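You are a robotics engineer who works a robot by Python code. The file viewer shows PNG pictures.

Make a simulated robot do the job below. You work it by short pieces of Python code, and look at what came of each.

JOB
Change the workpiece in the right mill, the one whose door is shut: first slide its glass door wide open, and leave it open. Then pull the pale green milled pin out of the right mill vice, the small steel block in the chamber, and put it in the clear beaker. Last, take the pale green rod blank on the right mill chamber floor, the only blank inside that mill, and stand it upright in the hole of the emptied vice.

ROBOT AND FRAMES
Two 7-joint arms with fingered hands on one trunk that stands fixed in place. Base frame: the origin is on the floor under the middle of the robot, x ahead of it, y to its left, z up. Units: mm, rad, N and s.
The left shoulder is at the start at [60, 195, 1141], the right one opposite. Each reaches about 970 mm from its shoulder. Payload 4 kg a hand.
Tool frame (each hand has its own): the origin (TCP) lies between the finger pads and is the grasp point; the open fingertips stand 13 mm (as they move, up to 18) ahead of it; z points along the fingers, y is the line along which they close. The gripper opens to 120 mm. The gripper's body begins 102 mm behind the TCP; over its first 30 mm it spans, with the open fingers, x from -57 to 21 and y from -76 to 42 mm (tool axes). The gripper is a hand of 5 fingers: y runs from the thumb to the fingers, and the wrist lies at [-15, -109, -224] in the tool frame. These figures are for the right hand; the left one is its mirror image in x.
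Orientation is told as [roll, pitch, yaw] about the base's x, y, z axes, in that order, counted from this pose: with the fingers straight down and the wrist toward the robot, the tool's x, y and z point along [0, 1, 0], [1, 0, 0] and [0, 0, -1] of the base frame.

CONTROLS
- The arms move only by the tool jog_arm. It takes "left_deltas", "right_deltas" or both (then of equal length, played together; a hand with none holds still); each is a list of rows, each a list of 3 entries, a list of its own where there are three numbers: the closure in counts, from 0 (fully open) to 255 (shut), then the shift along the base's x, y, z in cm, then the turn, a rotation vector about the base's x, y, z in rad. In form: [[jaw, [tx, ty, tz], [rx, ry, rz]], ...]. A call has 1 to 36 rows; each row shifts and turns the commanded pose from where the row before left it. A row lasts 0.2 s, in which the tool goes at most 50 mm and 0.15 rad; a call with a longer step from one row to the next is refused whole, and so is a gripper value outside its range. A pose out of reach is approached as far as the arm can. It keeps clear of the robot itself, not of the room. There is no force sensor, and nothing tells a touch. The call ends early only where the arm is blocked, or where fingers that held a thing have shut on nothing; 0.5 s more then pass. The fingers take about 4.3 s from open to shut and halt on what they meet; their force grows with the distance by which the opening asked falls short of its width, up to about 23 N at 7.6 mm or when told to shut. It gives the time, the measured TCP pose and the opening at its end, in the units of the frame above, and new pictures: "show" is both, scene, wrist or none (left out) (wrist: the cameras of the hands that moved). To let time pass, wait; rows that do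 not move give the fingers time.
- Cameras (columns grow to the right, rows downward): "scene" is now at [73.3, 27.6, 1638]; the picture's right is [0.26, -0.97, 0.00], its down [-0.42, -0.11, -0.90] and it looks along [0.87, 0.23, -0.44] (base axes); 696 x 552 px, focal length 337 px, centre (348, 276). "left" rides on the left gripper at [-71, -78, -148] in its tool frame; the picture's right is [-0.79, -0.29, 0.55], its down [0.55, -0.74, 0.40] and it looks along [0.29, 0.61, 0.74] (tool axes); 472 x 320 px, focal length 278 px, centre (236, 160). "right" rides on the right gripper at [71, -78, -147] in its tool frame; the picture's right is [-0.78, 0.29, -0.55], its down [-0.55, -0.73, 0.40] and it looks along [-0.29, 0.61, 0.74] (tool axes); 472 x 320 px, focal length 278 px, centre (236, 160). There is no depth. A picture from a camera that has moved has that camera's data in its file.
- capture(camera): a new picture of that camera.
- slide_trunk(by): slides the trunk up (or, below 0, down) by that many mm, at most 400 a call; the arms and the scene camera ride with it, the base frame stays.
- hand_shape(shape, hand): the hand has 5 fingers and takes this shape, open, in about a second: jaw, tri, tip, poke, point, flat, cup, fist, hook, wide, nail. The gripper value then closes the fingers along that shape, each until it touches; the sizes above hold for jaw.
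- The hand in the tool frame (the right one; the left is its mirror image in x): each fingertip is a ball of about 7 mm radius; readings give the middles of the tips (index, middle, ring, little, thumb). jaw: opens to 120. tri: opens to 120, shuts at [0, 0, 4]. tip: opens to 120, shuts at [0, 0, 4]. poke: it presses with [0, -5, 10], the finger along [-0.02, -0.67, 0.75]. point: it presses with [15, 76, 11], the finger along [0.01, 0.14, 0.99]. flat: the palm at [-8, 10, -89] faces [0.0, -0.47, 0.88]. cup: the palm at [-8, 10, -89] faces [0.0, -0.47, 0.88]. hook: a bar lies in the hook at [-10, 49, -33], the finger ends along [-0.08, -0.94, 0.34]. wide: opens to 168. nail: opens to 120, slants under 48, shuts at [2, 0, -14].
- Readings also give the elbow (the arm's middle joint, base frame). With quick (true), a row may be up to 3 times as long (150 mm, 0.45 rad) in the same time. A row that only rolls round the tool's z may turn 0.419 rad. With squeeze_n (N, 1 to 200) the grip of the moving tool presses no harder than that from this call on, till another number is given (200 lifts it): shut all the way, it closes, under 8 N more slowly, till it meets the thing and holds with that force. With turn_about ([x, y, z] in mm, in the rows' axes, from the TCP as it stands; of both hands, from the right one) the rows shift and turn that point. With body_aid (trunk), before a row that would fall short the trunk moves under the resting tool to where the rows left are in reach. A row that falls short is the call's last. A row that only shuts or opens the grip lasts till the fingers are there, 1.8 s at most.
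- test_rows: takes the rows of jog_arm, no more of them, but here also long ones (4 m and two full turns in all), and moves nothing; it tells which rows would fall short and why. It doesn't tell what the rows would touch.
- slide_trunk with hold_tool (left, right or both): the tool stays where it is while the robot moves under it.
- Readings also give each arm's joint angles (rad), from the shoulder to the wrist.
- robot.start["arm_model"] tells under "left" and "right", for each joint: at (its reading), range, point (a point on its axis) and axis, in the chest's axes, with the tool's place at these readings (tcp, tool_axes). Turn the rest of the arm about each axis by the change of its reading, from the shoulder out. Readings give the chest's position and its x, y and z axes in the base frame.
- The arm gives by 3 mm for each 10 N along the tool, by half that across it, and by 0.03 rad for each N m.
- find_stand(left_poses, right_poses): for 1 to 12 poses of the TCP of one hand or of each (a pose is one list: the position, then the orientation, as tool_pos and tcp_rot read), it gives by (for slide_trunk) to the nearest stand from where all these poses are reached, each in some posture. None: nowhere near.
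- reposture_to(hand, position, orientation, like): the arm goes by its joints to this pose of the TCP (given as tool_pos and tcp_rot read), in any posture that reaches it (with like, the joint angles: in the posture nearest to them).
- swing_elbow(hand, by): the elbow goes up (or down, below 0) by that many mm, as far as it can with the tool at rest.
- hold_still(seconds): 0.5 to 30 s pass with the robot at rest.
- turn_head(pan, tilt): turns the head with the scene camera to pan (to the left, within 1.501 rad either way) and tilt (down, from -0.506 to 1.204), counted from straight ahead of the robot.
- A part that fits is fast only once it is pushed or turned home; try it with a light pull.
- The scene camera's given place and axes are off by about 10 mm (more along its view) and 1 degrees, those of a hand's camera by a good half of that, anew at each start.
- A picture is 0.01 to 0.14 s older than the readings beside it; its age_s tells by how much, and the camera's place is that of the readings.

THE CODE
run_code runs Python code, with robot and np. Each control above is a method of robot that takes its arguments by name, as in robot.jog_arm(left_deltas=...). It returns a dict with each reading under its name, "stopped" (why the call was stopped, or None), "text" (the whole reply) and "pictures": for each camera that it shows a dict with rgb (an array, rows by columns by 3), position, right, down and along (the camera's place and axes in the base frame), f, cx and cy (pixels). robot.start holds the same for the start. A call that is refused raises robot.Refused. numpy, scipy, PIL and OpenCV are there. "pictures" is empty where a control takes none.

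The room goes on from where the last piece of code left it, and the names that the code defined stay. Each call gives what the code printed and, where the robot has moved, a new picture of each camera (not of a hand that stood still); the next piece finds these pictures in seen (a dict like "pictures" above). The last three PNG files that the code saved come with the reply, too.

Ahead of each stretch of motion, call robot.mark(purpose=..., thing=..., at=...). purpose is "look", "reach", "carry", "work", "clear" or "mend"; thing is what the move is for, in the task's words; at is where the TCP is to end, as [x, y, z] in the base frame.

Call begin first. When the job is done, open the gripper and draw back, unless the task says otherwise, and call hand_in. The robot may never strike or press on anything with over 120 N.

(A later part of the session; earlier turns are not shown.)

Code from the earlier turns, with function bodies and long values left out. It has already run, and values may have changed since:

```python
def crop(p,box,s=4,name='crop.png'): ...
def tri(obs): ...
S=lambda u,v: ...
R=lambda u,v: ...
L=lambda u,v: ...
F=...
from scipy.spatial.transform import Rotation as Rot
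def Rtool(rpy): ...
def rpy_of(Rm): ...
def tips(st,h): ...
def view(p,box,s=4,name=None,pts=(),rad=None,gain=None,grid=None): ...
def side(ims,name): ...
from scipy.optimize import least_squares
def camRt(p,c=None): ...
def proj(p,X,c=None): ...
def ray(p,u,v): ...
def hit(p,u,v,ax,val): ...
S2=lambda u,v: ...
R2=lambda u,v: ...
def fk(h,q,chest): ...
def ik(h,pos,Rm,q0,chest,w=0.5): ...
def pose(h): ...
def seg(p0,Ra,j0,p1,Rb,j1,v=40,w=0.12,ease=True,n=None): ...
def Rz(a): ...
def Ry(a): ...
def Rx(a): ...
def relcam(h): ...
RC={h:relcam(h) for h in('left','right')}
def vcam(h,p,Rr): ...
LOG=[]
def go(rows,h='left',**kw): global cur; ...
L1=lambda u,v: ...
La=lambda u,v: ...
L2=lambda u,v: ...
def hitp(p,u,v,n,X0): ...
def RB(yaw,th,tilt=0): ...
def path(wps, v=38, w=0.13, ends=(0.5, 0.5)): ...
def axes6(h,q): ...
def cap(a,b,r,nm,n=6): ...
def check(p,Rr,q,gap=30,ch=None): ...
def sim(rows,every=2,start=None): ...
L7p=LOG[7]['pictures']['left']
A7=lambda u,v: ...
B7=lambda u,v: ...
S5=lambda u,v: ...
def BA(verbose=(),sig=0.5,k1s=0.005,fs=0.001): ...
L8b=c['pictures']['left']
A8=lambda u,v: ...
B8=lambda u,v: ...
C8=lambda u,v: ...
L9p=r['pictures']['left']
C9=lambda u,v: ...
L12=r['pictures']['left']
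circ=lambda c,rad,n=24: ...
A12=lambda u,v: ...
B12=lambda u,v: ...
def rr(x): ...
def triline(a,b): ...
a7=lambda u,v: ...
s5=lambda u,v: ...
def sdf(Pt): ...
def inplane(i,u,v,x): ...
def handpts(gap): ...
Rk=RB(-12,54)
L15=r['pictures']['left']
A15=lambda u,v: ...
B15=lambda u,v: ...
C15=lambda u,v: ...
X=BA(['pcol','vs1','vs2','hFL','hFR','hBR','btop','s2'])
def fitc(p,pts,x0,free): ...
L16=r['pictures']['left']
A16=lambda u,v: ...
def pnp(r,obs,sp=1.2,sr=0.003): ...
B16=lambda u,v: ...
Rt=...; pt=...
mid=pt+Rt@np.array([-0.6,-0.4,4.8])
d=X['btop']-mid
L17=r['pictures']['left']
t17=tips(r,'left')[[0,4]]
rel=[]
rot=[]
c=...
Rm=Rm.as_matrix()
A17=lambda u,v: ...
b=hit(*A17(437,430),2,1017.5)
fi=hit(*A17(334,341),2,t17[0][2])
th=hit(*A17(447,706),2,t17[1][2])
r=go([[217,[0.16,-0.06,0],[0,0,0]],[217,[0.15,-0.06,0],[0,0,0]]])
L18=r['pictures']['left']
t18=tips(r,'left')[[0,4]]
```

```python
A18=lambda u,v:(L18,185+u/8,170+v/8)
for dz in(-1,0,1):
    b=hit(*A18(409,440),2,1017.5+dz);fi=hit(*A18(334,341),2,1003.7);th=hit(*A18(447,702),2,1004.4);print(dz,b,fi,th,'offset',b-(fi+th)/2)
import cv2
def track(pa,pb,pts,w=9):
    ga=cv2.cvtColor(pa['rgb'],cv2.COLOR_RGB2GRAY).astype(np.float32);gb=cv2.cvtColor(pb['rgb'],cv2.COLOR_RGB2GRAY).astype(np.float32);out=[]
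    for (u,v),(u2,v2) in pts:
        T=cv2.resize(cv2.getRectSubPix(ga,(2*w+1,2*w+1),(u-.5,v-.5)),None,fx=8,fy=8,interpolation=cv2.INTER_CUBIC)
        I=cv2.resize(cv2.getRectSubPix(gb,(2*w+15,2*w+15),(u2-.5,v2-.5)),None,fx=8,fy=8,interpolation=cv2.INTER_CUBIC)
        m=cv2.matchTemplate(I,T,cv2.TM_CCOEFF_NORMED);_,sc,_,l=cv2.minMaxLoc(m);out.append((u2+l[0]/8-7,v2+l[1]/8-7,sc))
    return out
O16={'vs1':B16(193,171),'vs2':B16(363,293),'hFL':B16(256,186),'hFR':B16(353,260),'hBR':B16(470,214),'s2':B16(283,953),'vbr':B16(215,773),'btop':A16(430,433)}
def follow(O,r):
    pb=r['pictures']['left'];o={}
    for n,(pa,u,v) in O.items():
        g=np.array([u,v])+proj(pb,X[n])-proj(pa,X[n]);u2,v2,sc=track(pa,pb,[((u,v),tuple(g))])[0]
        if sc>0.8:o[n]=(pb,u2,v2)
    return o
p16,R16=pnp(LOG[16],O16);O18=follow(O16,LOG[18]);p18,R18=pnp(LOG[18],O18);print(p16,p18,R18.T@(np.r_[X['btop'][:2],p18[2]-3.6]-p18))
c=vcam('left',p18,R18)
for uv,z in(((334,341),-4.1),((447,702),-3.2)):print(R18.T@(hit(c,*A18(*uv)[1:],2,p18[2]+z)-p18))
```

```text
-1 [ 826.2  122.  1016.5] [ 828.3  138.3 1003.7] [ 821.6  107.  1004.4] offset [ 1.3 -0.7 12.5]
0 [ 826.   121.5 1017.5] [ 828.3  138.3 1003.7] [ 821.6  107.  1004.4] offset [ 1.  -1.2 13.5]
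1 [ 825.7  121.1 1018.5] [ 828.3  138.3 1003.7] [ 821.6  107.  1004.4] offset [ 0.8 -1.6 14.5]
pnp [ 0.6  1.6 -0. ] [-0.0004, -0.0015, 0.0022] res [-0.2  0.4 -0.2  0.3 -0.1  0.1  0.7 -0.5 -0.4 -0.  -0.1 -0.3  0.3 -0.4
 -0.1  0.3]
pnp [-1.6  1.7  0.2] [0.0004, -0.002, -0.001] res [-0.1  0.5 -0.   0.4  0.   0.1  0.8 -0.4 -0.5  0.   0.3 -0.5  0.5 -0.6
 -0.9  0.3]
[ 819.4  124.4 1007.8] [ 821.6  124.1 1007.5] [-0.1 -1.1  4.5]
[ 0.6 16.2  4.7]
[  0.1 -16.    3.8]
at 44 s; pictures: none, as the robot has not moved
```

```python
r=go([[217,[0.07,-0.11,0],[0,0,0]],[217,[0,0,0],[0,0,0]],[255,[0,0,0],[0,0,0]]],squeeze_n=12);print(r['left_fingertips'])
L19=r['pictures']['left'];t19=tips(r,'left')[[0,4]];print(t19)
O=dict(O16);O.pop('btop');p19,R19=pnp(r,follow(O,r));c=vcam('left',p19,R19);c['rgb']=L19['rgb']
p18,R18=pnp(LOG[18],follow(O,LOG[18]));c18=vcam('left',p18,R18);c18['rgb']=L18['rgb']
b0=hit(c18,*A18(409,440)[1:],2,1017.5);print(b0,p18,p19)
M=circ(b0,6.5,16)+circ(np.r_[b0[:2],994.5],8.7,16)
side([view(c18,(205,195,265,275),12,None,M),view(c,(205,195,265,275),12,None,M)],'a.png')
```

```text
19 stopped None [822.6, 122.9, 1007.0] [-0.624, -0.003, 1.361] gap 10.6 q [0.284, 1.194, 0.897, 1.443, -2.131, 1.461, 2.721] elbow [392.2, 292.5, 1219.1] chest [1.6, 0.1, 1142.0]
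[[-1.0, 11.4, 4.4], [8.4, -6.8, -65.6], [24.2, -7.7, -75.6], [37.1, -9.3, -80.6], [0.4, -11.5, 3.7]]
[[ 828.3  133.4 1004. ]
 [ 822.   111.3 1003.7]]
pnp [ 0.7  0.  -0.3] [-0.0004, -0.0005, 0.0008] res [-0.4  0.3 -0.2  0.2 -0.2  0.1  0.8 -0.5 -0.1  0.1 -0.   0.1  0.1 -0.3]
pnp [-0.8  1.9 -0.2] [-0.0008, -0.001, 0.0021] res [-0.3  0.3 -0.2  0.4 -0.1 -0.1  0.7 -0.5 -0.4 -0.  -0.1  0.1  0.2 -0.3]
[ 825.4  122.5 1017.5] [ 822.4  124.3 1007.1] [ 823.3  122.9 1006.7]
at 46 s; pictures: scene, left, a.png
```

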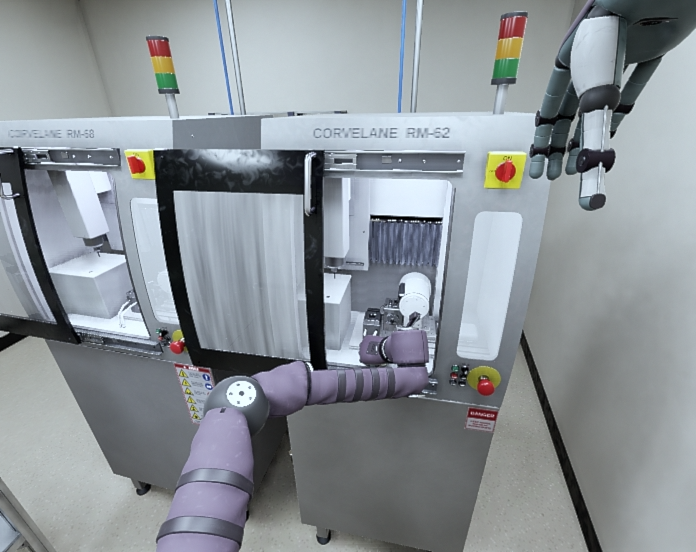

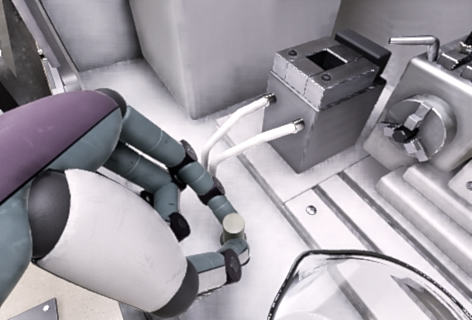

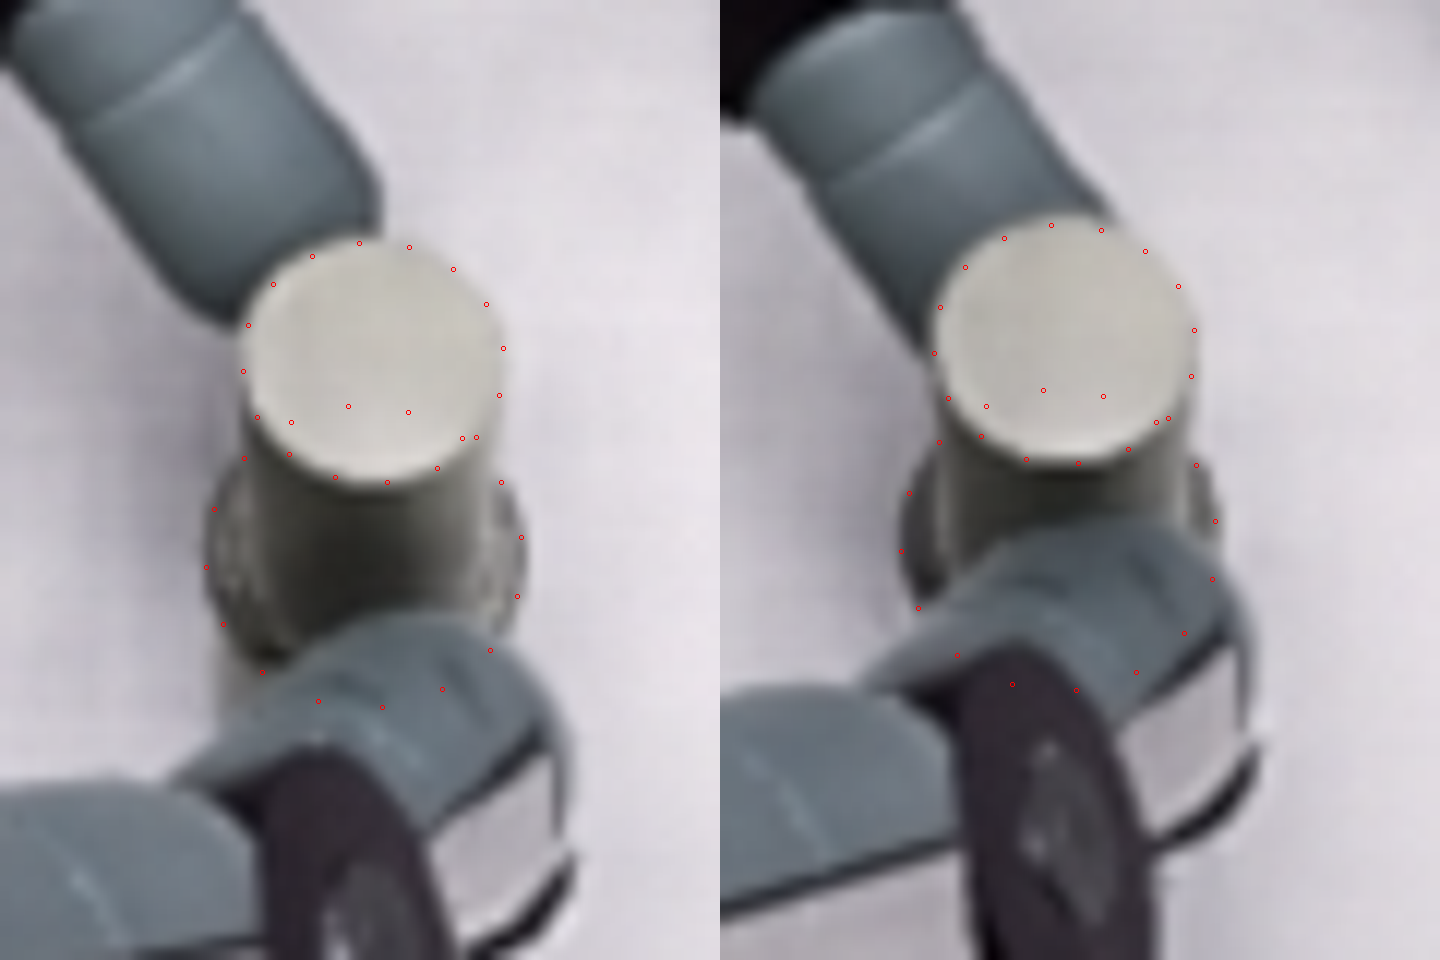

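```python
b1=hit(c,205+(1066-720)/12,195+339/12,2,1017.5)
BT=R19.T@(b1-p19);AX=R19.T@np.array([0,0,1.]);print(BT,AX,'pinch-level',BT-13.7*AX)
HOLE=np.array([919.5,172.0,1074.]);Rv=Rz(-8)@Rk
TV=HOLE+[0,0,42+6]-Rv@BT
p,Rr=p19,Rk
rows=path([(p,Rr,255),(p+[0,0,30],Rr,255,12),([842,132,1105],Rz(-3)@Rk,255,25),(TV+[-22,-12,14],Rv,255,25),(TV,Rv,255,10)])
t=robot.test_rows(left_deltas=rows+[[255,[0,0,-2.2],[0,0,0]]]);print(t['text']);sim(rows,2)
pp=p.copy()
for r_ in rows:
    pp=pp+np.array(r_[1])*10;bb=(pp+Rk@(BT-42*AX))[None];o=sdf(bb);print(bb[0],min((round(v[0]),k) for k,v in o.items() if k!='floor'))
```

```text
[-8.1  0.1 -7.4] [-0.6  0.  -0.8] pinch-level [-0.1  0.1  3.7]
every row is in reach
left fingertips at the last pose, as now bent (base frame): [[925.0, 181.0, 1087.0], [873.0, 180.0, 1139.0], [856.0, 185.0, 1137.0], [842.0, 189.0, 1134.0], [916.0, 160.0, 1088.0]]
0 [ 822.6  122.9 1010.8] [0.28, 1.19, 0.9, 1.44, -2.13, 1.46, 2.71] 0.0 el [ 392.  293. 1221.] [(11, 'hose', 'fing'), (14, 'sill', 'ring'), (20, 'beaker', 'thumbB')]
2 [ 822.6  122.9 1036.2] [0.27, 1.16, 0.92, 1.43, -2.1, 1.48, 2.68] 0.0 el [ 389.  292. 1233.] [(20, 'beaker', 'thumbB'), (23, 'hose', 'fing'), (37, 'jamb', 'cam')]
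4 [ 832.3  127.5 1086.1] [0.25, 1.11, 0.96, 1.37, -2.05, 1.46, 2.57] 0.0 el [ 384.  290. 1253.] [(31, 'beaker', 'thumb'), (43, 'jamb', 'cam'), (47, 'hose', 'fing')]
6 [ 860.9  142.3 1116.7] [0.22, 1.12, 0.97, 1.21, -2.03, 1.39, 2.4] 0.0 el [ 386.  279. 1256.] [(38, 'vice', 'fing'), (57, 'door', 'palm'), (59, 'jamb', 'wrist')]
8 [ 899.4  163.1 1125.3] [0.16, 1.18, 0.95, 0.96, -2.01, 1.27, 2.21] 0.0 el [ 395.  255. 1242.] [(26, 'box', 'ring'), (37, 'spindle', 'palm'), (38, 'vice', 'fing')]
10 [ 915.6  171.9 1116.5] [0.12, 1.23, 0.93, 0.83, -2.0, 1.23, 2.14] 0.0 el [ 401.  238. 1230.] [(16, 'box', 'ring'), (25, 'spindle', 'palm'), (29, 'vice', 'fing')]
11 [ 916.7  172.6 1111.5] [0.12, 1.24, 0.93, 0.83, -2.0, 1.22, 2.15] 0.0 el [ 402.  238. 1227.] [(16, 'box', 'ring'), (24, 'vice', 'fing'), (26, 'spindle', 'palm')]
[825.6 122.5 979.3] (42, 'plate')
[825.6 122.5 990.4] (42, 'hose')
[ 825.6  122.5 1004.7] (42, 'hose')
[ 828.2  123.7 1026.8] (40, 'hose')
[ 835.3  127.1 1054.6] (44, 'hose')
[ 844.7  131.7 1074.2] (49, 'hose')
[ 863.9  141.8 1085.2] (31, 'vice')
[ 888.2  155.  1092.6] (18, 'vice')
[ 902.4  162.7 1093.8] (19, 'vice')
[ 912.2  168.  1091.3] (16, 'vice')
[ 918.6  171.5 1085. ] (10, 'vice')
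[ 919.7  172.2 1080. ] (5, 'vice')
at 46 s; pictures: scene
```

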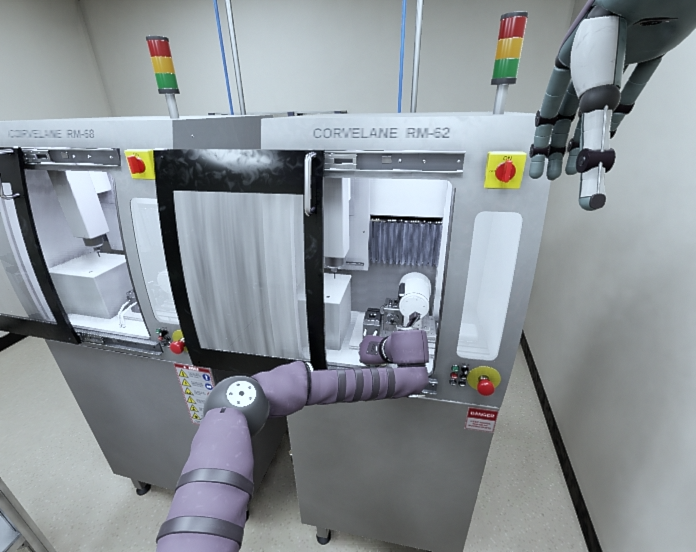

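```python
robot.mark(purpose='carry',thing="pale green rod blank, into the hole of the vice",at=(TV-[0,0,21]).round().tolist())
r=go(rows);print(TV,r['left_fingertips'])
L20=robot.capture(camera='left')['pictures']['left'];L20['cam']='left';r['pictures']['left']=L20
view(L20,(175,180,315,320),8,'a.png',[X[n] for n in('vs1','vs2','vtl','hFL','hFR','hBR','vTR','vTL')])
side([view(L19,(205,195,265,275),12),view(L20,(205,195,265,275),12)],'b.png')
```

```text
20 stopped None [918.1, 171.1, 1112.6] [-0.625, 0.003, 1.228] gap 10.6 q [0.112, 1.234, 0.923, 0.813, -1.991, 1.223, 2.147] elbow [401.6, 232.2, 1228.5] chest [1.9, 0.1, 1142.2]
[ 917.4  172.6 1111.2] [[-1.0, 11.4, 4.4], [7.9, -5.1, -70.0], [23.4, -6.1, -78.3], [38.4, -8.0, -84.1], [0.4, -11.5, 3.7]]
at 49 s; pictures: scene, left, a.png, b.png
```

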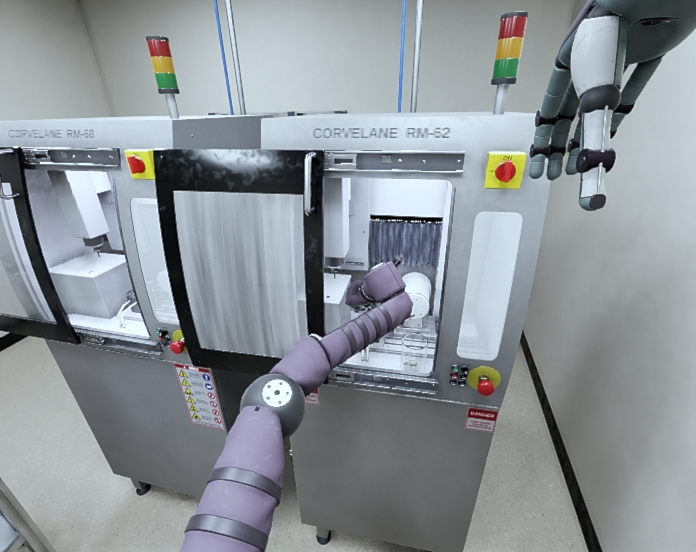

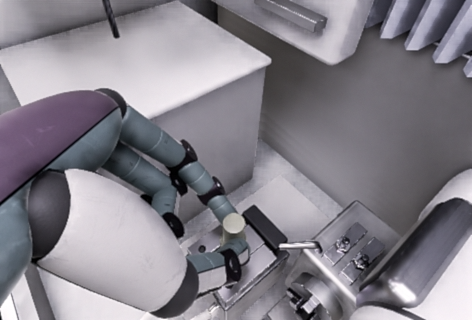

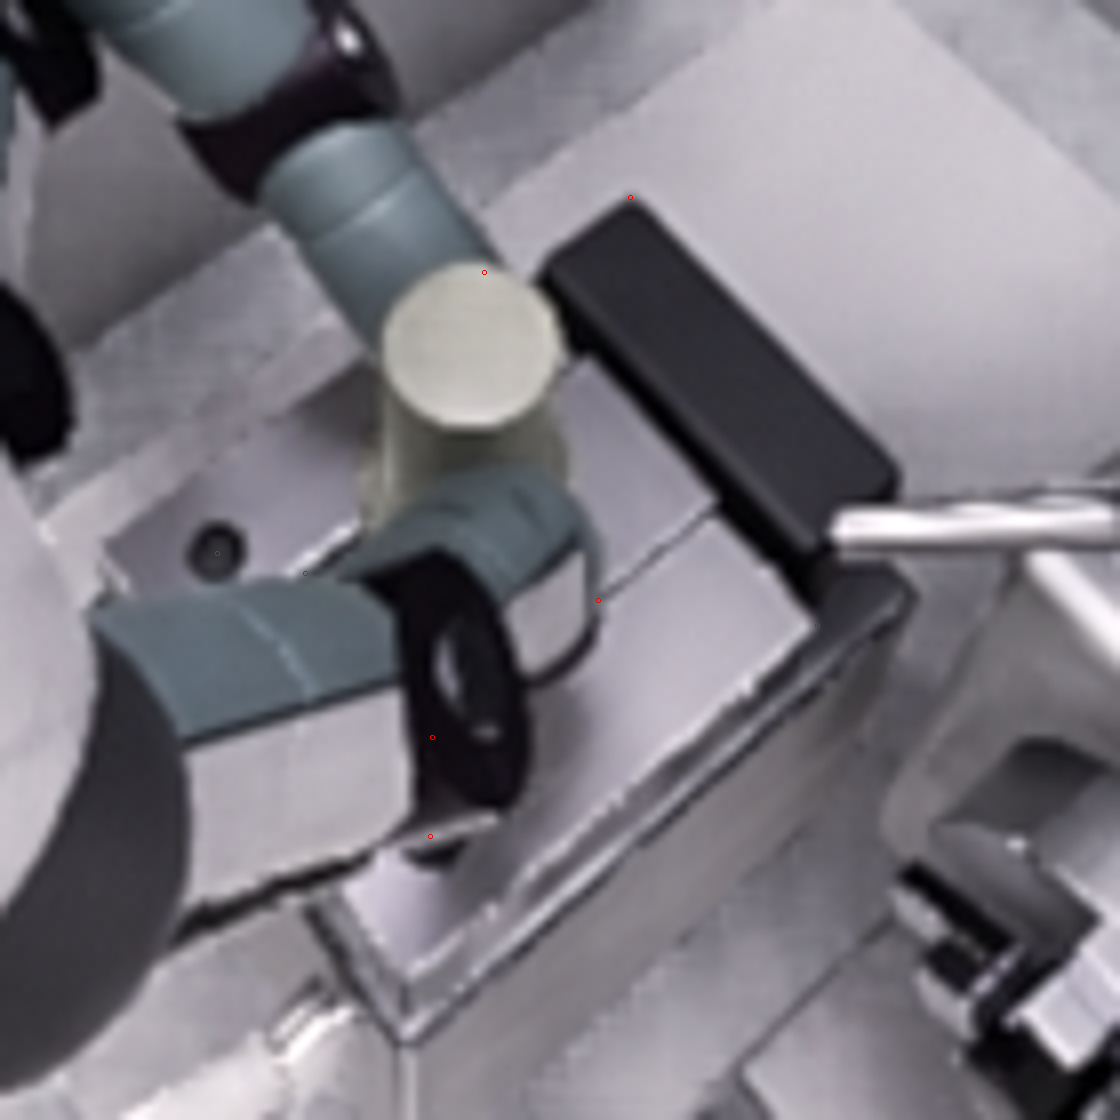

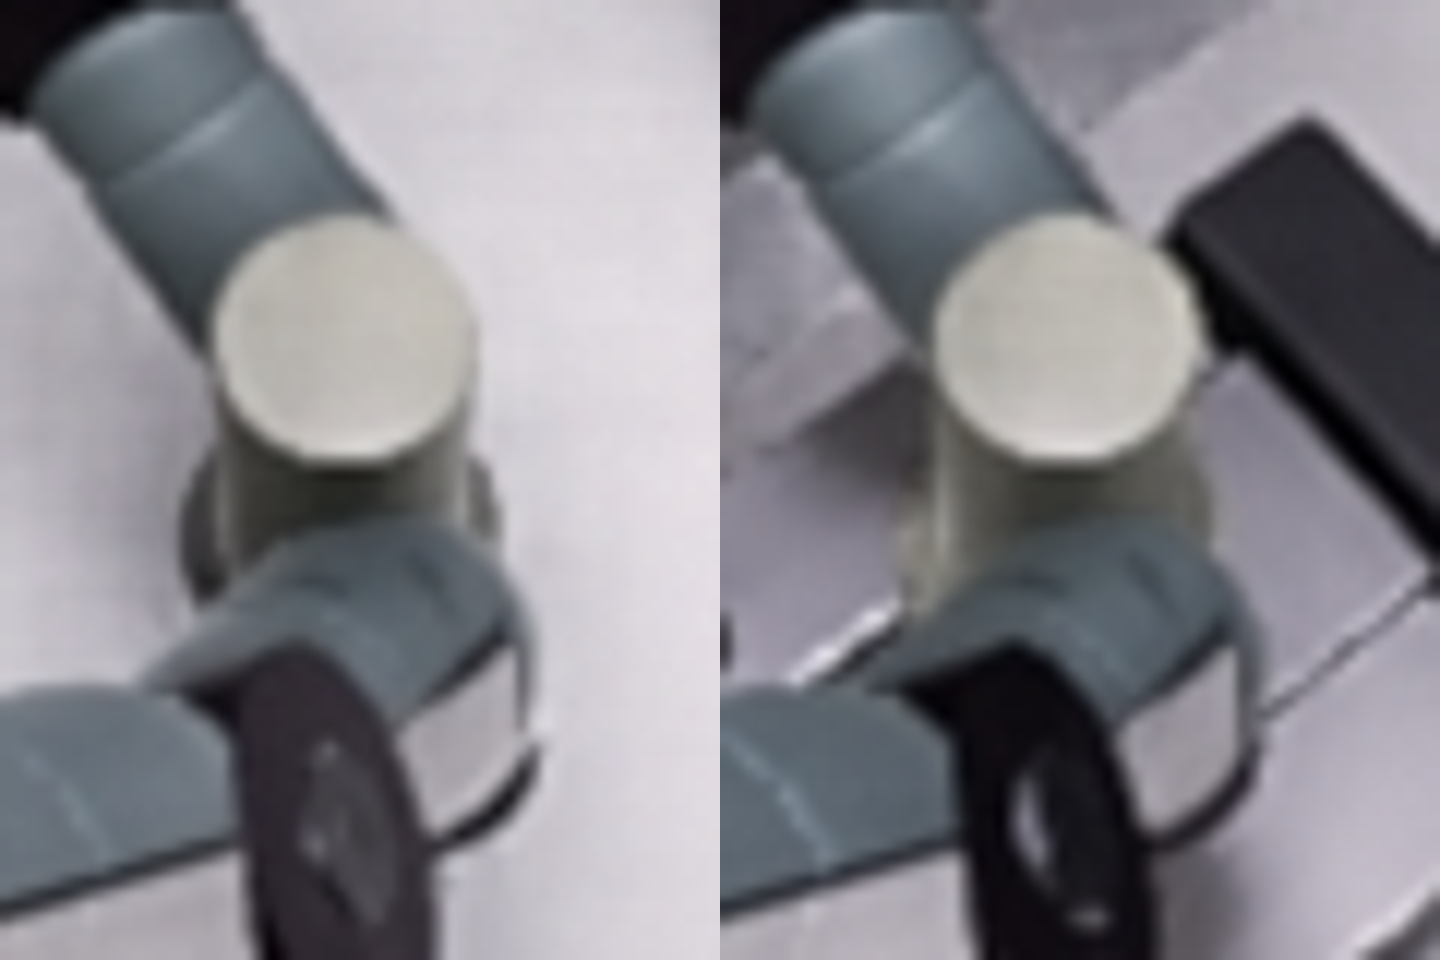

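```python
A20=lambda u,v:(175+u/8,180+v/8)
V={8:L8b,9:L9p,10:LOG[10]['pictures']['left'],11:LOG[11]['pictures']['left'],20:L20,15:L15,16:L16,7:L7p,12:L12}
OBSV={}
for n in F:
    for o in F[n]:
        for k,pc in V.items():
            if o[0] is pc: OBSV.setdefault(n,{})[k]=np.array(o[1:])
for n,o in O16.items():OBSV[n][16]=np.array(o[1:])
OBSV['vs1'][20]=np.array(A20(217,552));OBSV['vtl'][20]=np.array(A20(632,198));OBSV['vTR'][20]=np.array(A20(817,627))
# more points, followed from the view at the pin
extra={'seamR':(C9(733,398),1074),'seamL':(C9(570,218),1074),'rod':(C9(890,413),1101),'bk':(C9(958,360),1076),'bk2':(C9(962,505),1058)}
for n,(o,z) in extra.items():X[n]=hit(*o,2,z);OBSV[n]={9:np.array(o[1:])}
for n,(uv,z) in{'ch1':((352.5,235),1082),'ch2':((372.5,252),1082),'bxb':((274,41),1149)}.items():X[n]=hit(L9p,*uv,2,z);OBSV[n]={9:np.array(uv)}
for n in list(extra)+['ch1','ch2','bxb','vs1','vtl','vTR']:
    for k in(10,11,20,8):
        if k==8 and n in('vs1','vtl','vTR'):continue
        uv=OBSV[n][9];g=uv+proj(V[k],X[n])-proj(L9p,X[n]);u2,v2,sc=track(L9p,V[k],[(tuple(uv),tuple(g))],w=5)[0]
        if sc>0.86 and np.hypot(u2-g[0],v2-g[1])<5:OBSV[n][k]=np.array([u2,v2])
OBSV['vs2'][11]=np.array([175+431/8,190+847/8]);OBSV['ptop'][10]=np.array([185+398/8,190+290/8])
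def prior(k):
    r_=LOG[k];c=V[k];Ra=Rtool(r_['left_tcp_rot']);Rc=np.array([c['right'],c['down'],c['along']]).T@np.array([RC['left'][a] for a in('right','down','along')])
    Rm=Rot.from_matrix([Ra,Rc]).mean().as_matrix()
    return (np.array(r_['left_tool_pos'])+c['position']-Rm@RC['left']['position'])/2,Rm
def local():
    names=[n for n in OBSV if len(OBSV[n])>=2 and n not in('beaker','boxb','boxc')];ks=list(V);PR={k:prior(k) for k in ks}
    idx={k:[i for i,n in enumerate(names) if k in OBSV[n]] for k in ks};uv={k:np.array([OBSV[names[i]][k] for i in idx[k]]) for k in ks}
    flat=[names.index(n) for n in('vs1','vs2','hFL','hFR','hBR','vTR','vTL','seamR')]
    def f(x):
        D=x[:6*len(ks)].reshape(-1,6);Y=x[6*len(ks):].reshape(-1,3);o=[(D/[.75,.75,.75,.002,.002,.002]).ravel(),(Y[flat,2]-Y[flat,2].mean())/.3]
        for d,k in zip(D,ks):o.append(((proj(vcam('left',PR[k][0]+d[:3],Rot.from_rotvec(d[3:]).as_matrix()@PR[k][1]),Y[idx[k]])-uv[k])/.3).ravel())
        return np.concatenate(o)
    s=least_squares(f,np.r_[np.zeros(6*len(ks)),np.array([X[n] for n in names]).ravel()],loss='soft_l1',x_scale='jac',max_nfev=60)
    D=s.x[:6*len(ks)].reshape(-1,6);print('cost',s.cost,len(s.fun),{k:len(idx[k]) for k in ks})
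    return dict(zip(names,s.x[6*len(ks):].reshape(-1,3))),{k:(PR[k][0]+d[:3],Rot.from_rotvec(d[3:]).as_matrix()@PR[k][1]) for d,k in zip(D,ks)}
Y,PS=local()
for k in PS:print(k,PS[k][0],prior(k)[0])
for n in('vs1','vs2','hFL','hFR','hBR','pcol','ptop','btop'):print(n,Y[n])
zv=Y['vs1'][2]
c15=vcam('left',*PS[15]);hb=np.array([hit(c15,*C15(u,v)[1:],2,zv) for u,v in[(243,522),(476,708),(722,587),(487,403)]]);print(hb,hb.mean(0))
c16=vcam('left',*PS[16]);hb=np.array([hit(c16,*B16(u,v)[1:],2,zv) for u,v in[(253,185),(353,260),(473,213),(369,149)]]);print(hb,hb.mean(0))
p20,R20=PS[20];print('top',p20+R20@BT,'foot',p20+R20@(BT-42*AX),'axis',(R20@AX).round(3).tolist())
print('pin in tool',PS[10][1].T@(np.r_[Y['ptop'][:2],PS[10][0][2]-3.3]-PS[10][0]))
```

```text
cost 48.10654845008666 294 {8: 21, 9: 15, 10: 12, 11: 7, 20: 9, 15: 10, 16: 8, 7: 25, 12: 9}
8 [ 848.6  149.6 1163.5] [ 847.6  149.9 1163.4]
9 [ 918.7  172.1 1092.3] [ 918.6  172.3 1093.2]
10 [ 917.2  172.7 1090.1] [ 917.5  172.7 1089.9]
11 [ 917.   173.1 1135.3] [ 916.8  172.8 1135.2]
20 [ 917.8  171.2 1112.5] [ 917.8  171.  1112.7]
15 [ 786.   130.2 1060. ] [ 786.3  130.6 1059.7]
16 [ 819.7  124.1 1008. ] [ 819.4  122.7 1007.5]
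7 [ 668.   130.7 1313.5] [ 668.1  130.2 1313.7]
12 [ 823.8   44.9 1134.5] [ 824.3   46.5 1134.6]
vs1 [ 903.9  186.7 1074.6]
vs2 [ 905.4  154.9 1074.5]
hFL [ 909.5  180.3 1074.4]
hFR [ 910.3  161.6 1074.1]
hBR [ 929.9  162.3 1074.5]
pcol [ 919.6  171.3 1077.8]
ptop [ 919.4  171.5 1098.2]
btop [ 824.4  122.2 1017.8]
[[ 908.9  179.8 1074.6]
 [ 909.7  161.2 1074.6]
 [ 930.   162.3 1074.6]
 [ 929.9  181.4 1074.6]] [ 919.6  171.2 1074.6]
[[ 909.1  180.5 1074.6]
 [ 909.1  160.9 1074.6]
 [ 930.4  162.2 1074.6]
 [ 929.2  180.7 1074.6]] [ 919.5  171.1 1074.6]
top [ 920.   170.6 1123.2] foot [ 920.   170.4 1081.2] axis [0.001, 0.003, 1.0]
pin in tool [ 0.1 -0.4  4.1]
at 49 s; pictures: none, as the robot has not moved
```

```python
r=go([[255,[0,0.07,-0.2],[0,0,0]],[255,[0,0,-0.25],[0,0,0]],[255,[0,0,-0.2],[0,0,0]],[255,[0,0,-0.2],[0,0,0]],[255,[0,0,-0.2],[0,0,0]]]);print(r['left_fingertips'])
X.update(Y)
def where(r):
    pb=robot.capture(camera='left')['pictures']['left'];pb['cam']='left';r['pictures']['left']=pb;k=len(LOG)-1;V[k]=pb;o={}
    for n in list(extra)+['ch1','ch2','bxb','vs1','vtl','vTR']:
        if n not in Y:continue
        uv=OBSV[n][9];g=uv+proj(pb,X[n])-proj(L9p,X[n]);u2,v2,sc=track(L9p,pb,[(tuple(uv),tuple(g))],w=5)[0]
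        if sc>0.86 and np.hypot(u2-g[0],v2-g[1])<5:o[n]=(pb,u2,v2)
    p0,Ra=prior(k);pt,Rt=pnp({'left_tool_pos':p0,'left_tcp_rot':rpy_of(Ra)},o,.75,.002)
    print('tcp',pt,'foot',pt+Rt@(BT-42*AX));return pb
Lp=where(r)
side([view(L20,(195,195,275,285),9),view(Lp,(195,195,275,285),9)],'b.png')
```

```text
21 stopped None [919.3, 171.1, 1103.0] [-0.625, 0.003, 1.228] gap 10.4 q [0.122, 1.237, 0.916, 0.833, -1.997, 1.216, 2.166] elbow [403.8, 237.3, 1224.6] chest [1.8, 0.1, 1142.2]
[[-0.9, 11.4, 3.6], [7.9, -5.1, -70.0], [23.4, -6.1, -78.3], [38.1, -6.1, -84.1], [0.4, -11.5, 3.7]]
pnp [-0.3  0.4 -0.2] [0.0, -0.0008, -0.0013] res [ 0.4 -0.  -2.1 -0.   0.5  0.1  0.2  0.   0.3 -0.3 -0.3  0.4  0.3  0.1
  0.3  0.   0.3 -0.   0.4 -0.3]
tcp [ 918.   172.3 1103. ] foot [ 920.2  171.6 1071.8]
at 50 s; pictures: scene, left, b.png
```

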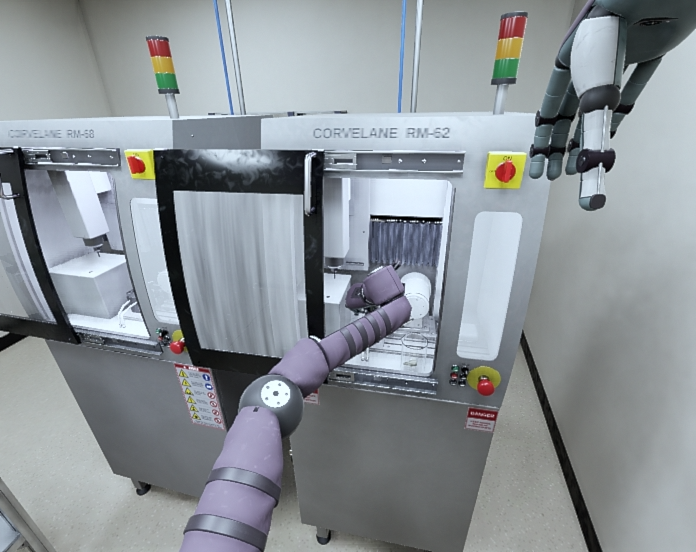

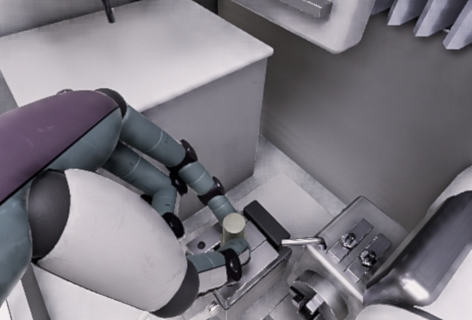

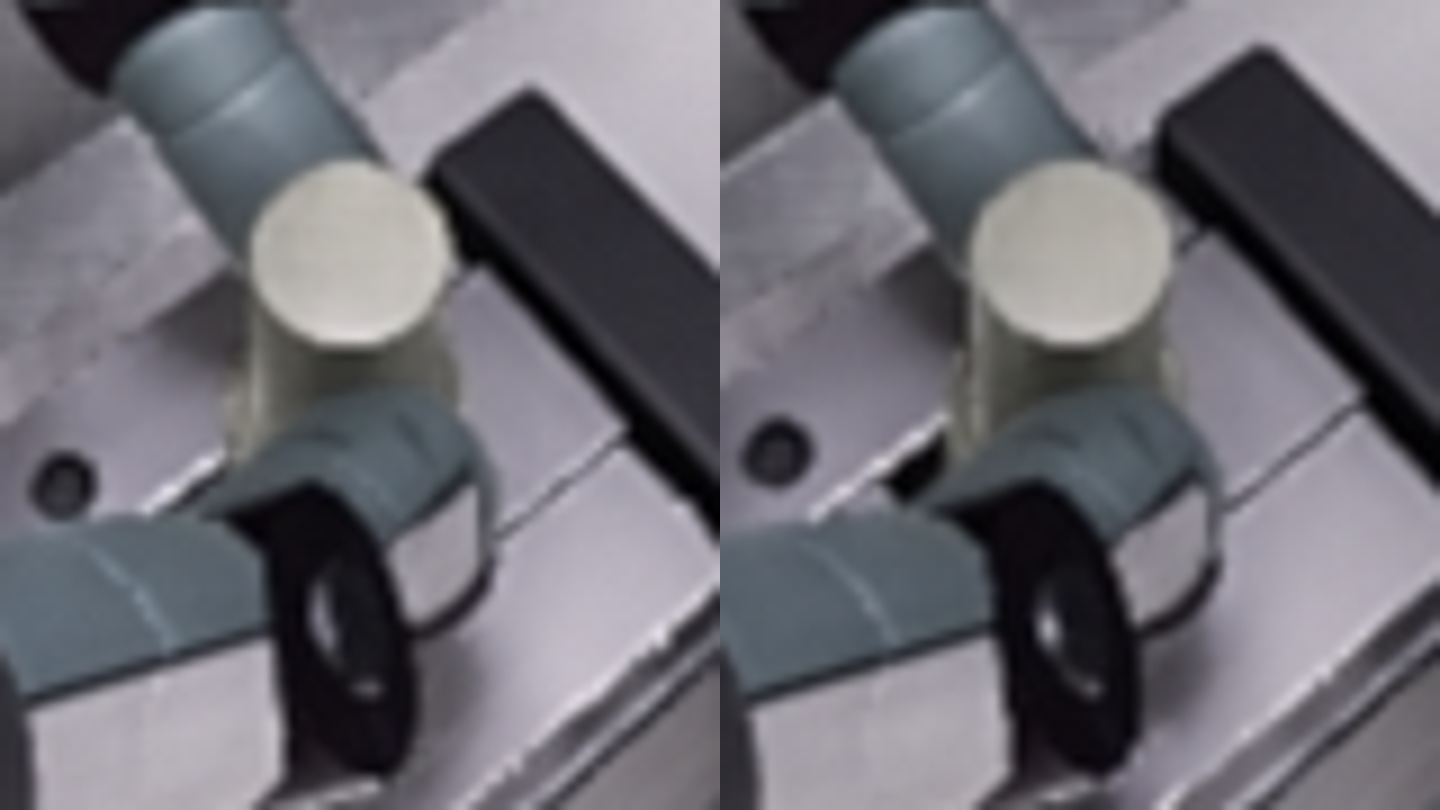

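```python
L21=Lp
r=go([[255,[-0.03,-0.02,-0.25],[0,0,0]],[255,[0,0,-0.3],[0,0,0]],[255,[0,0,-0.3],[0,0,0]],[255,[0,0,-0.25],[0,0,0]],[255,[0,0,-0.17],[0,0,0]],[255,[0,0,-0.1],[0,0,0]]]);print(r['left_fingertips'])
L22=where(r)
side([view(L21,(195,195,275,285),6),view(L22,(195,195,275,285),6),view(V[10],(195,195,275,285),6)],'b.png')
```

```text
22 stopped None [917.1, 175.5, 1097.1] [-0.632, -0.003, 1.232] gap 11.6 q [0.145, 1.234, 0.909, 0.869, -2.011, 1.208, 2.199] elbow [403.4, 247.4, 1224.3] chest [1.3, 1.4, 1140.3]
[[-1.6, 14.0, 5.4], [7.9, -5.1, -70.0], [23.4, -6.1, -78.3], [38.1, -6.1, -84.1], [-2.9, -9.5, 2.2]]
pnp [-0.5  0.1 -0.6] [-0.0002, -0.0005, 0.0012] res [ 0.  -0.2 -0.2  1.1  0.1 -0.4  0.1 -0.3 -0.   0.2 -0.1 -0.  -0.1  0.1
 -0.1 -0.  -0.  -0.1  0.2 -0.2]
tcp [ 916.5  176.5 1096.9] foot [ 918.9  175.8 1065.7]
at 52 s; pictures: scene, left, b.png
```

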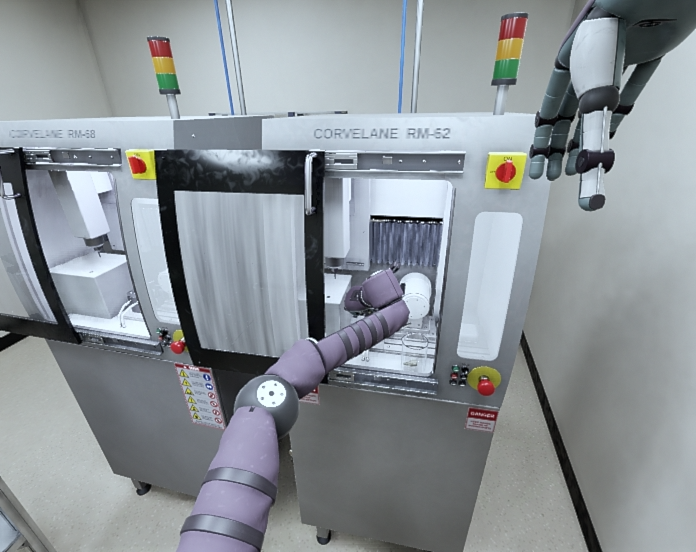

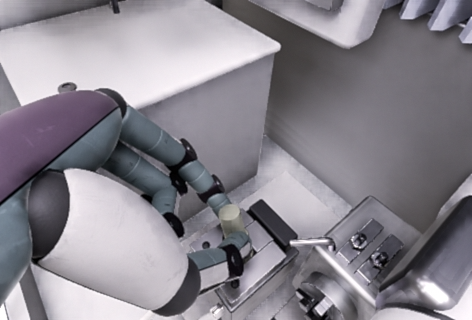

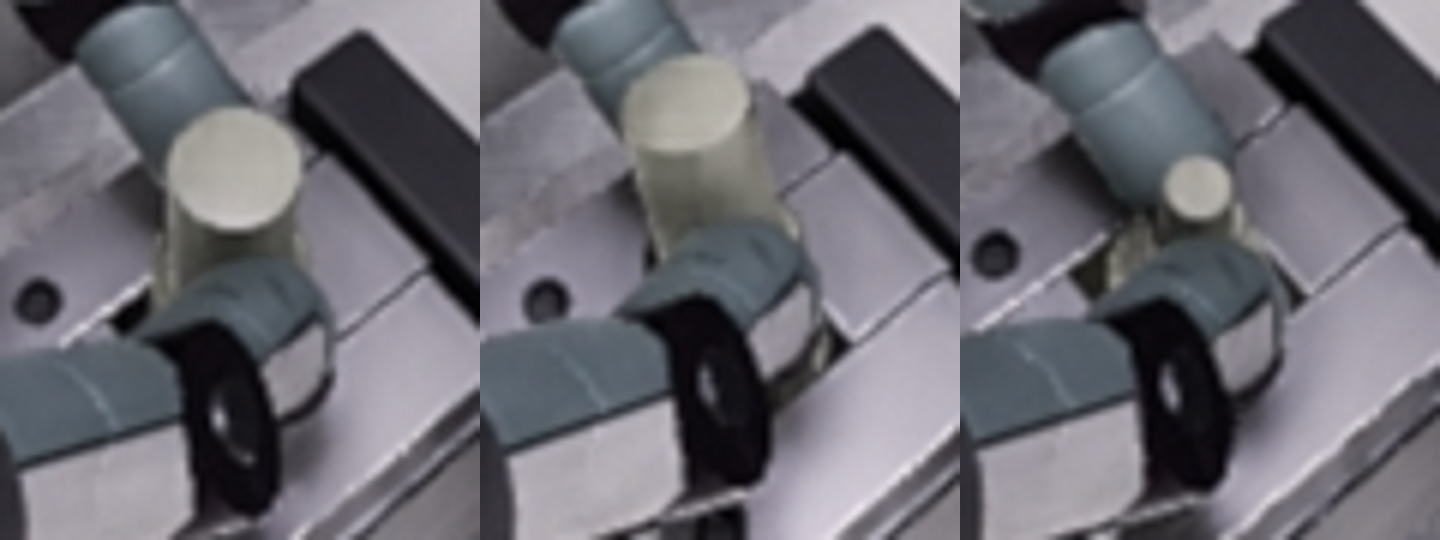

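```python
ims=[robot.capture(camera='left')['pictures']['left']['rgb'].astype(float) for i in range(6)]
L22['rgb']=np.mean(ims,0).astype(np.uint8)
view(L22,(200,195,275,290),12,'a.png',gain=(0,99.5))
view(LOG[22]['pictures']['scene'],(335,270,415,350),10,'b.png')
```

```text
at 52 s; pictures: a.png, b.png
```

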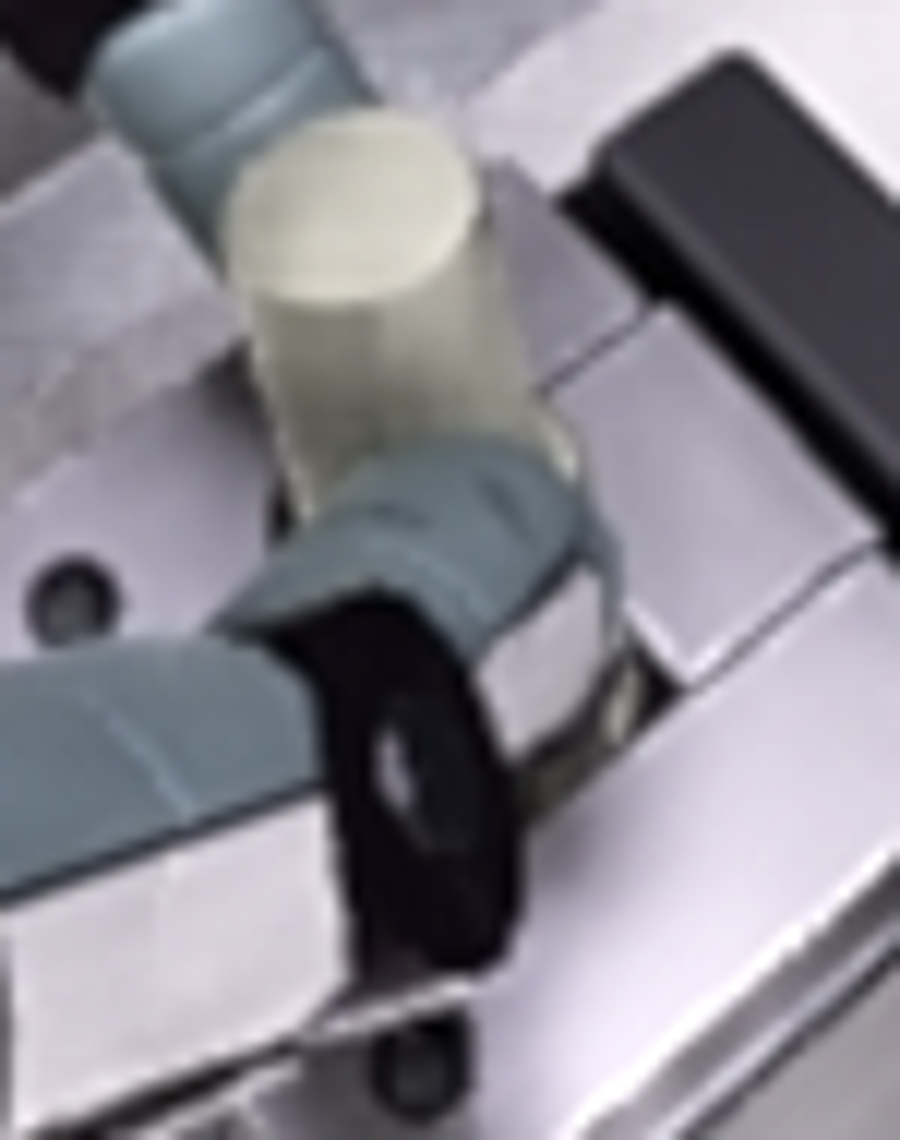

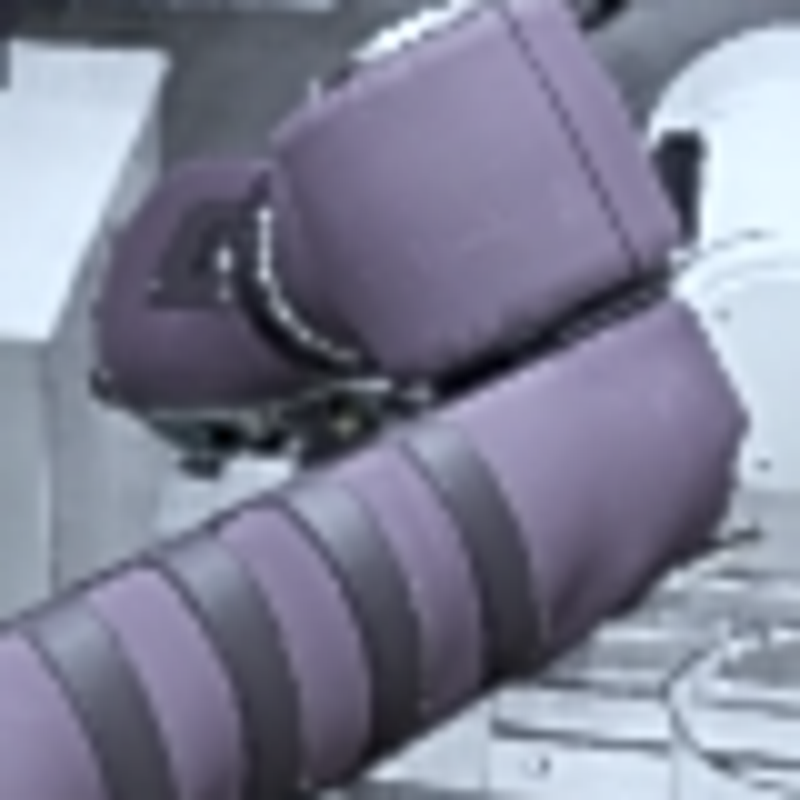

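```python
def where2(k):
    pb=V[k];o={}
    for n in list(extra)+['ch1','ch2','bxb','vs1','vtl','vTR']:
        if n not in Y or n=='seamL':continue
        uv=OBSV[n][9];g=uv+proj(pb,X[n])-proj(L9p,X[n]);u2,v2,sc=track(L9p,pb,[(tuple(uv),tuple(g))],w=5)[0]
        if sc>0.86 and np.hypot(u2-g[0],v2-g[1])<6:o[n]=(pb,u2,v2)
    p0,Ra=prior(k);pt,Rt=pnp({'left_tool_pos':p0,'left_tcp_rot':rpy_of(Ra)},o,.75,.002)
    c=vcam('left',pt,Rt);c['rgb']=pb['rgb'];return pt,Rt,c
def ring(c,a,rad,n=20):
    e1=np.cross(a,[1,0,0]);e1/=np.linalg.norm(e1);e2=np.cross(a,e1)
    return [c+rad*(np.cos(t)*e1+np.sin(t)*e2) for t in np.linspace(0,2*np.pi,n,endpoint=False)]
def fitblank(c,top,sides,mid,collar=(),rad=6.6):
    def un(x):a=np.r_[x[3:5],1];return x[:3],a/np.linalg.norm(a)
    def f(x):
        T,a=un(x);o=[]
        for u,v in top:o.append((np.linalg.norm(hitp(c,u,v,a,T)-T)-rad)/.15)
        for u,v in collar:o.append((np.linalg.norm(hitp(c,u,v,a,T-23*a)-T+23*a)-8.8)/.3)
        for u,v in sides:
            q,d=ray(c,u,v);n=np.cross(d,a);o.append((abs((T-q)@n)/np.linalg.norm(n)-rad)/.15)
        e=mid-T;e=e-a*(e@a);return np.r_[o,e/.6]
    s=least_squares(f,np.r_[mid+[0,0,14],0,0.1]);print(np.round(s.fun,1));return un(s.x)
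def blankpts(T,a):return ring(T,a,6.6)+ring(T-23*a,a,8.8)+ring(T-42*a,a,8.6)
p22,R22,c22=where2(22);Z=lambda l,o=(200,195),s=12:[(o[0]+u/s,o[1]+v/s) for u,v in l]
ft=p22+np.array(LOG[22]['left_fingertips'])[[0,4]]@R22.T;print(ft)
T,a=fitblank(c22,Z([(224,230),(245,168),(305,122),(380,109),(450,135),(481,195),(455,255),(390,297),(320,305),(255,285)]),Z([(250,350),(272,425),(300,505),(503,280),(527,370)]),ft.mean(0),Z([(548,405),(580,450)]))
print(T,a.round(3).tolist(),np.degrees(np.arccos(a[2])),'foot',T-42*a,'grip below top',(T-ft)@a)
view(c22,(200,195,275,290),12,'a.png',blankpts(T,a)+list(ft),gain=(0,99.5))
```

```text
pnp [-0.4  0.2 -0.5] [-0.0004, 0.0002, 0.0005] res [ 0.  -0.1  0.1 -0.3  0.1 -0.2 -0.   0.3 -0.1  0.1 -0.1  0.2 -0.3  0.1
 -0.1  0.1  0.2 -0.1]
[[ 925.4  188.3 1093.6]
 [ 916.8  166.4 1096.9]]
[-0.6 -0.5  0.5  0.2 -0.9 -0.1  0.3  0.3 -0.7 -0.1 -0.2  0.   1.7  1.5
 -0.2  0.2  1.8  2.1  0.   0. ]
[ 919.7  182.3 1110.9] [-0.009, 0.299, 0.954] 17.39191613416909 foot [ 920.1  169.7 1070.8] grip below top [14.7 18.1]
at 52 s; pictures: a.png
```

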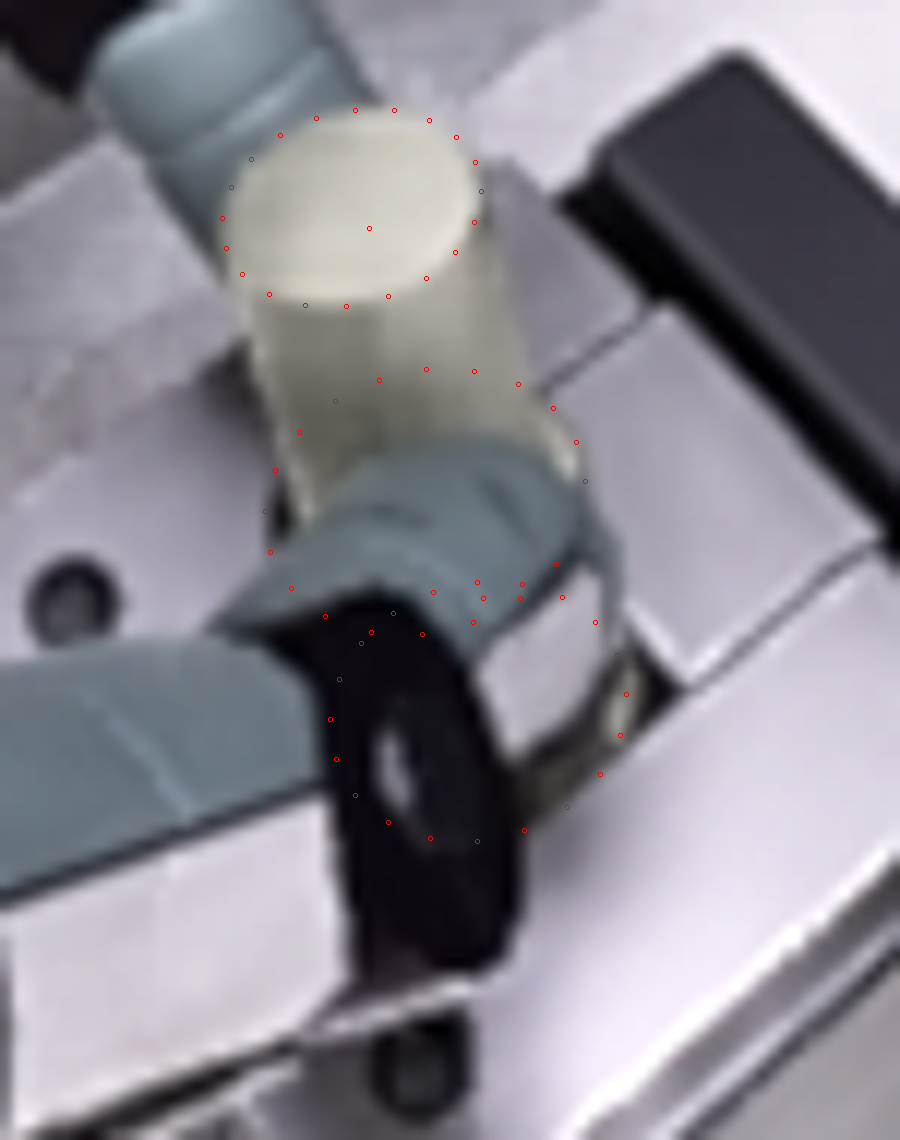

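```python
robot.mark(purpose='mend',thing="pale green rod blank, caught on the rim of the vice's hole",at=[917,176,1099])
r=go([[255,[-0.01,0.12,0.35],[0,0,0]],[255,[-0.01,0.17,0.4],[0,0,0]],[255,[-0.01,0.17,0.3],[0,0,0]]]);print(r['left_fingertips'])
def still():
    k=len(LOG)-1;cs=[robot.capture(camera='left')['pictures']['left'] for i in range(5)];pb=cs[-1];pb['cam']='left'
    pb['rgb']=np.mean([c['rgb'].astype(float) for c in cs],0).astype(np.uint8);V[k]=pb
    pt,Rt,c=where2(k);ft=pt+np.array(LOG[k]['left_fingertips'])[[0,4]]@Rt.T;print('tcp',pt,'tips',ft);return pt,Rt,c,ft
pt,Rt,c,ft=still()
view(c,(200,195,275,290),12,'a.png',gain=(0,99.5))
```

```text
23 stopped None [917.6, 176.6, 1099.5] [-0.627, 0.002, 1.228] gap 11.0 q [0.14, 1.229, 0.909, 0.859, -1.995, 1.208, 2.182] elbow [400.5, 246.2, 1230.4] chest [2.4, -0.7, 1141.0]
[[-2.2, 11.9, 4.9], [7.9, -5.1, -70.0], [23.4, -6.1, -78.3], [38.1, -6.1, -84.1], [-2.3, -10.8, 3.2]]
pnp [-0.1 -0.8 -0.6] [0.0001, -0.0002, -0.0001] res [ 0.2  0.1 -0.1  0.2  0.  -0.4 -0.2  0.4 -0.1  0.  -0.  -0.   0.3 -0.2]
tcp [ 917.2  176.3 1099.3] tips [[ 925.6  186.  1096.6]
 [ 917.1  164.9 1098.1]]
at 53 s; pictures: scene, a.png
```

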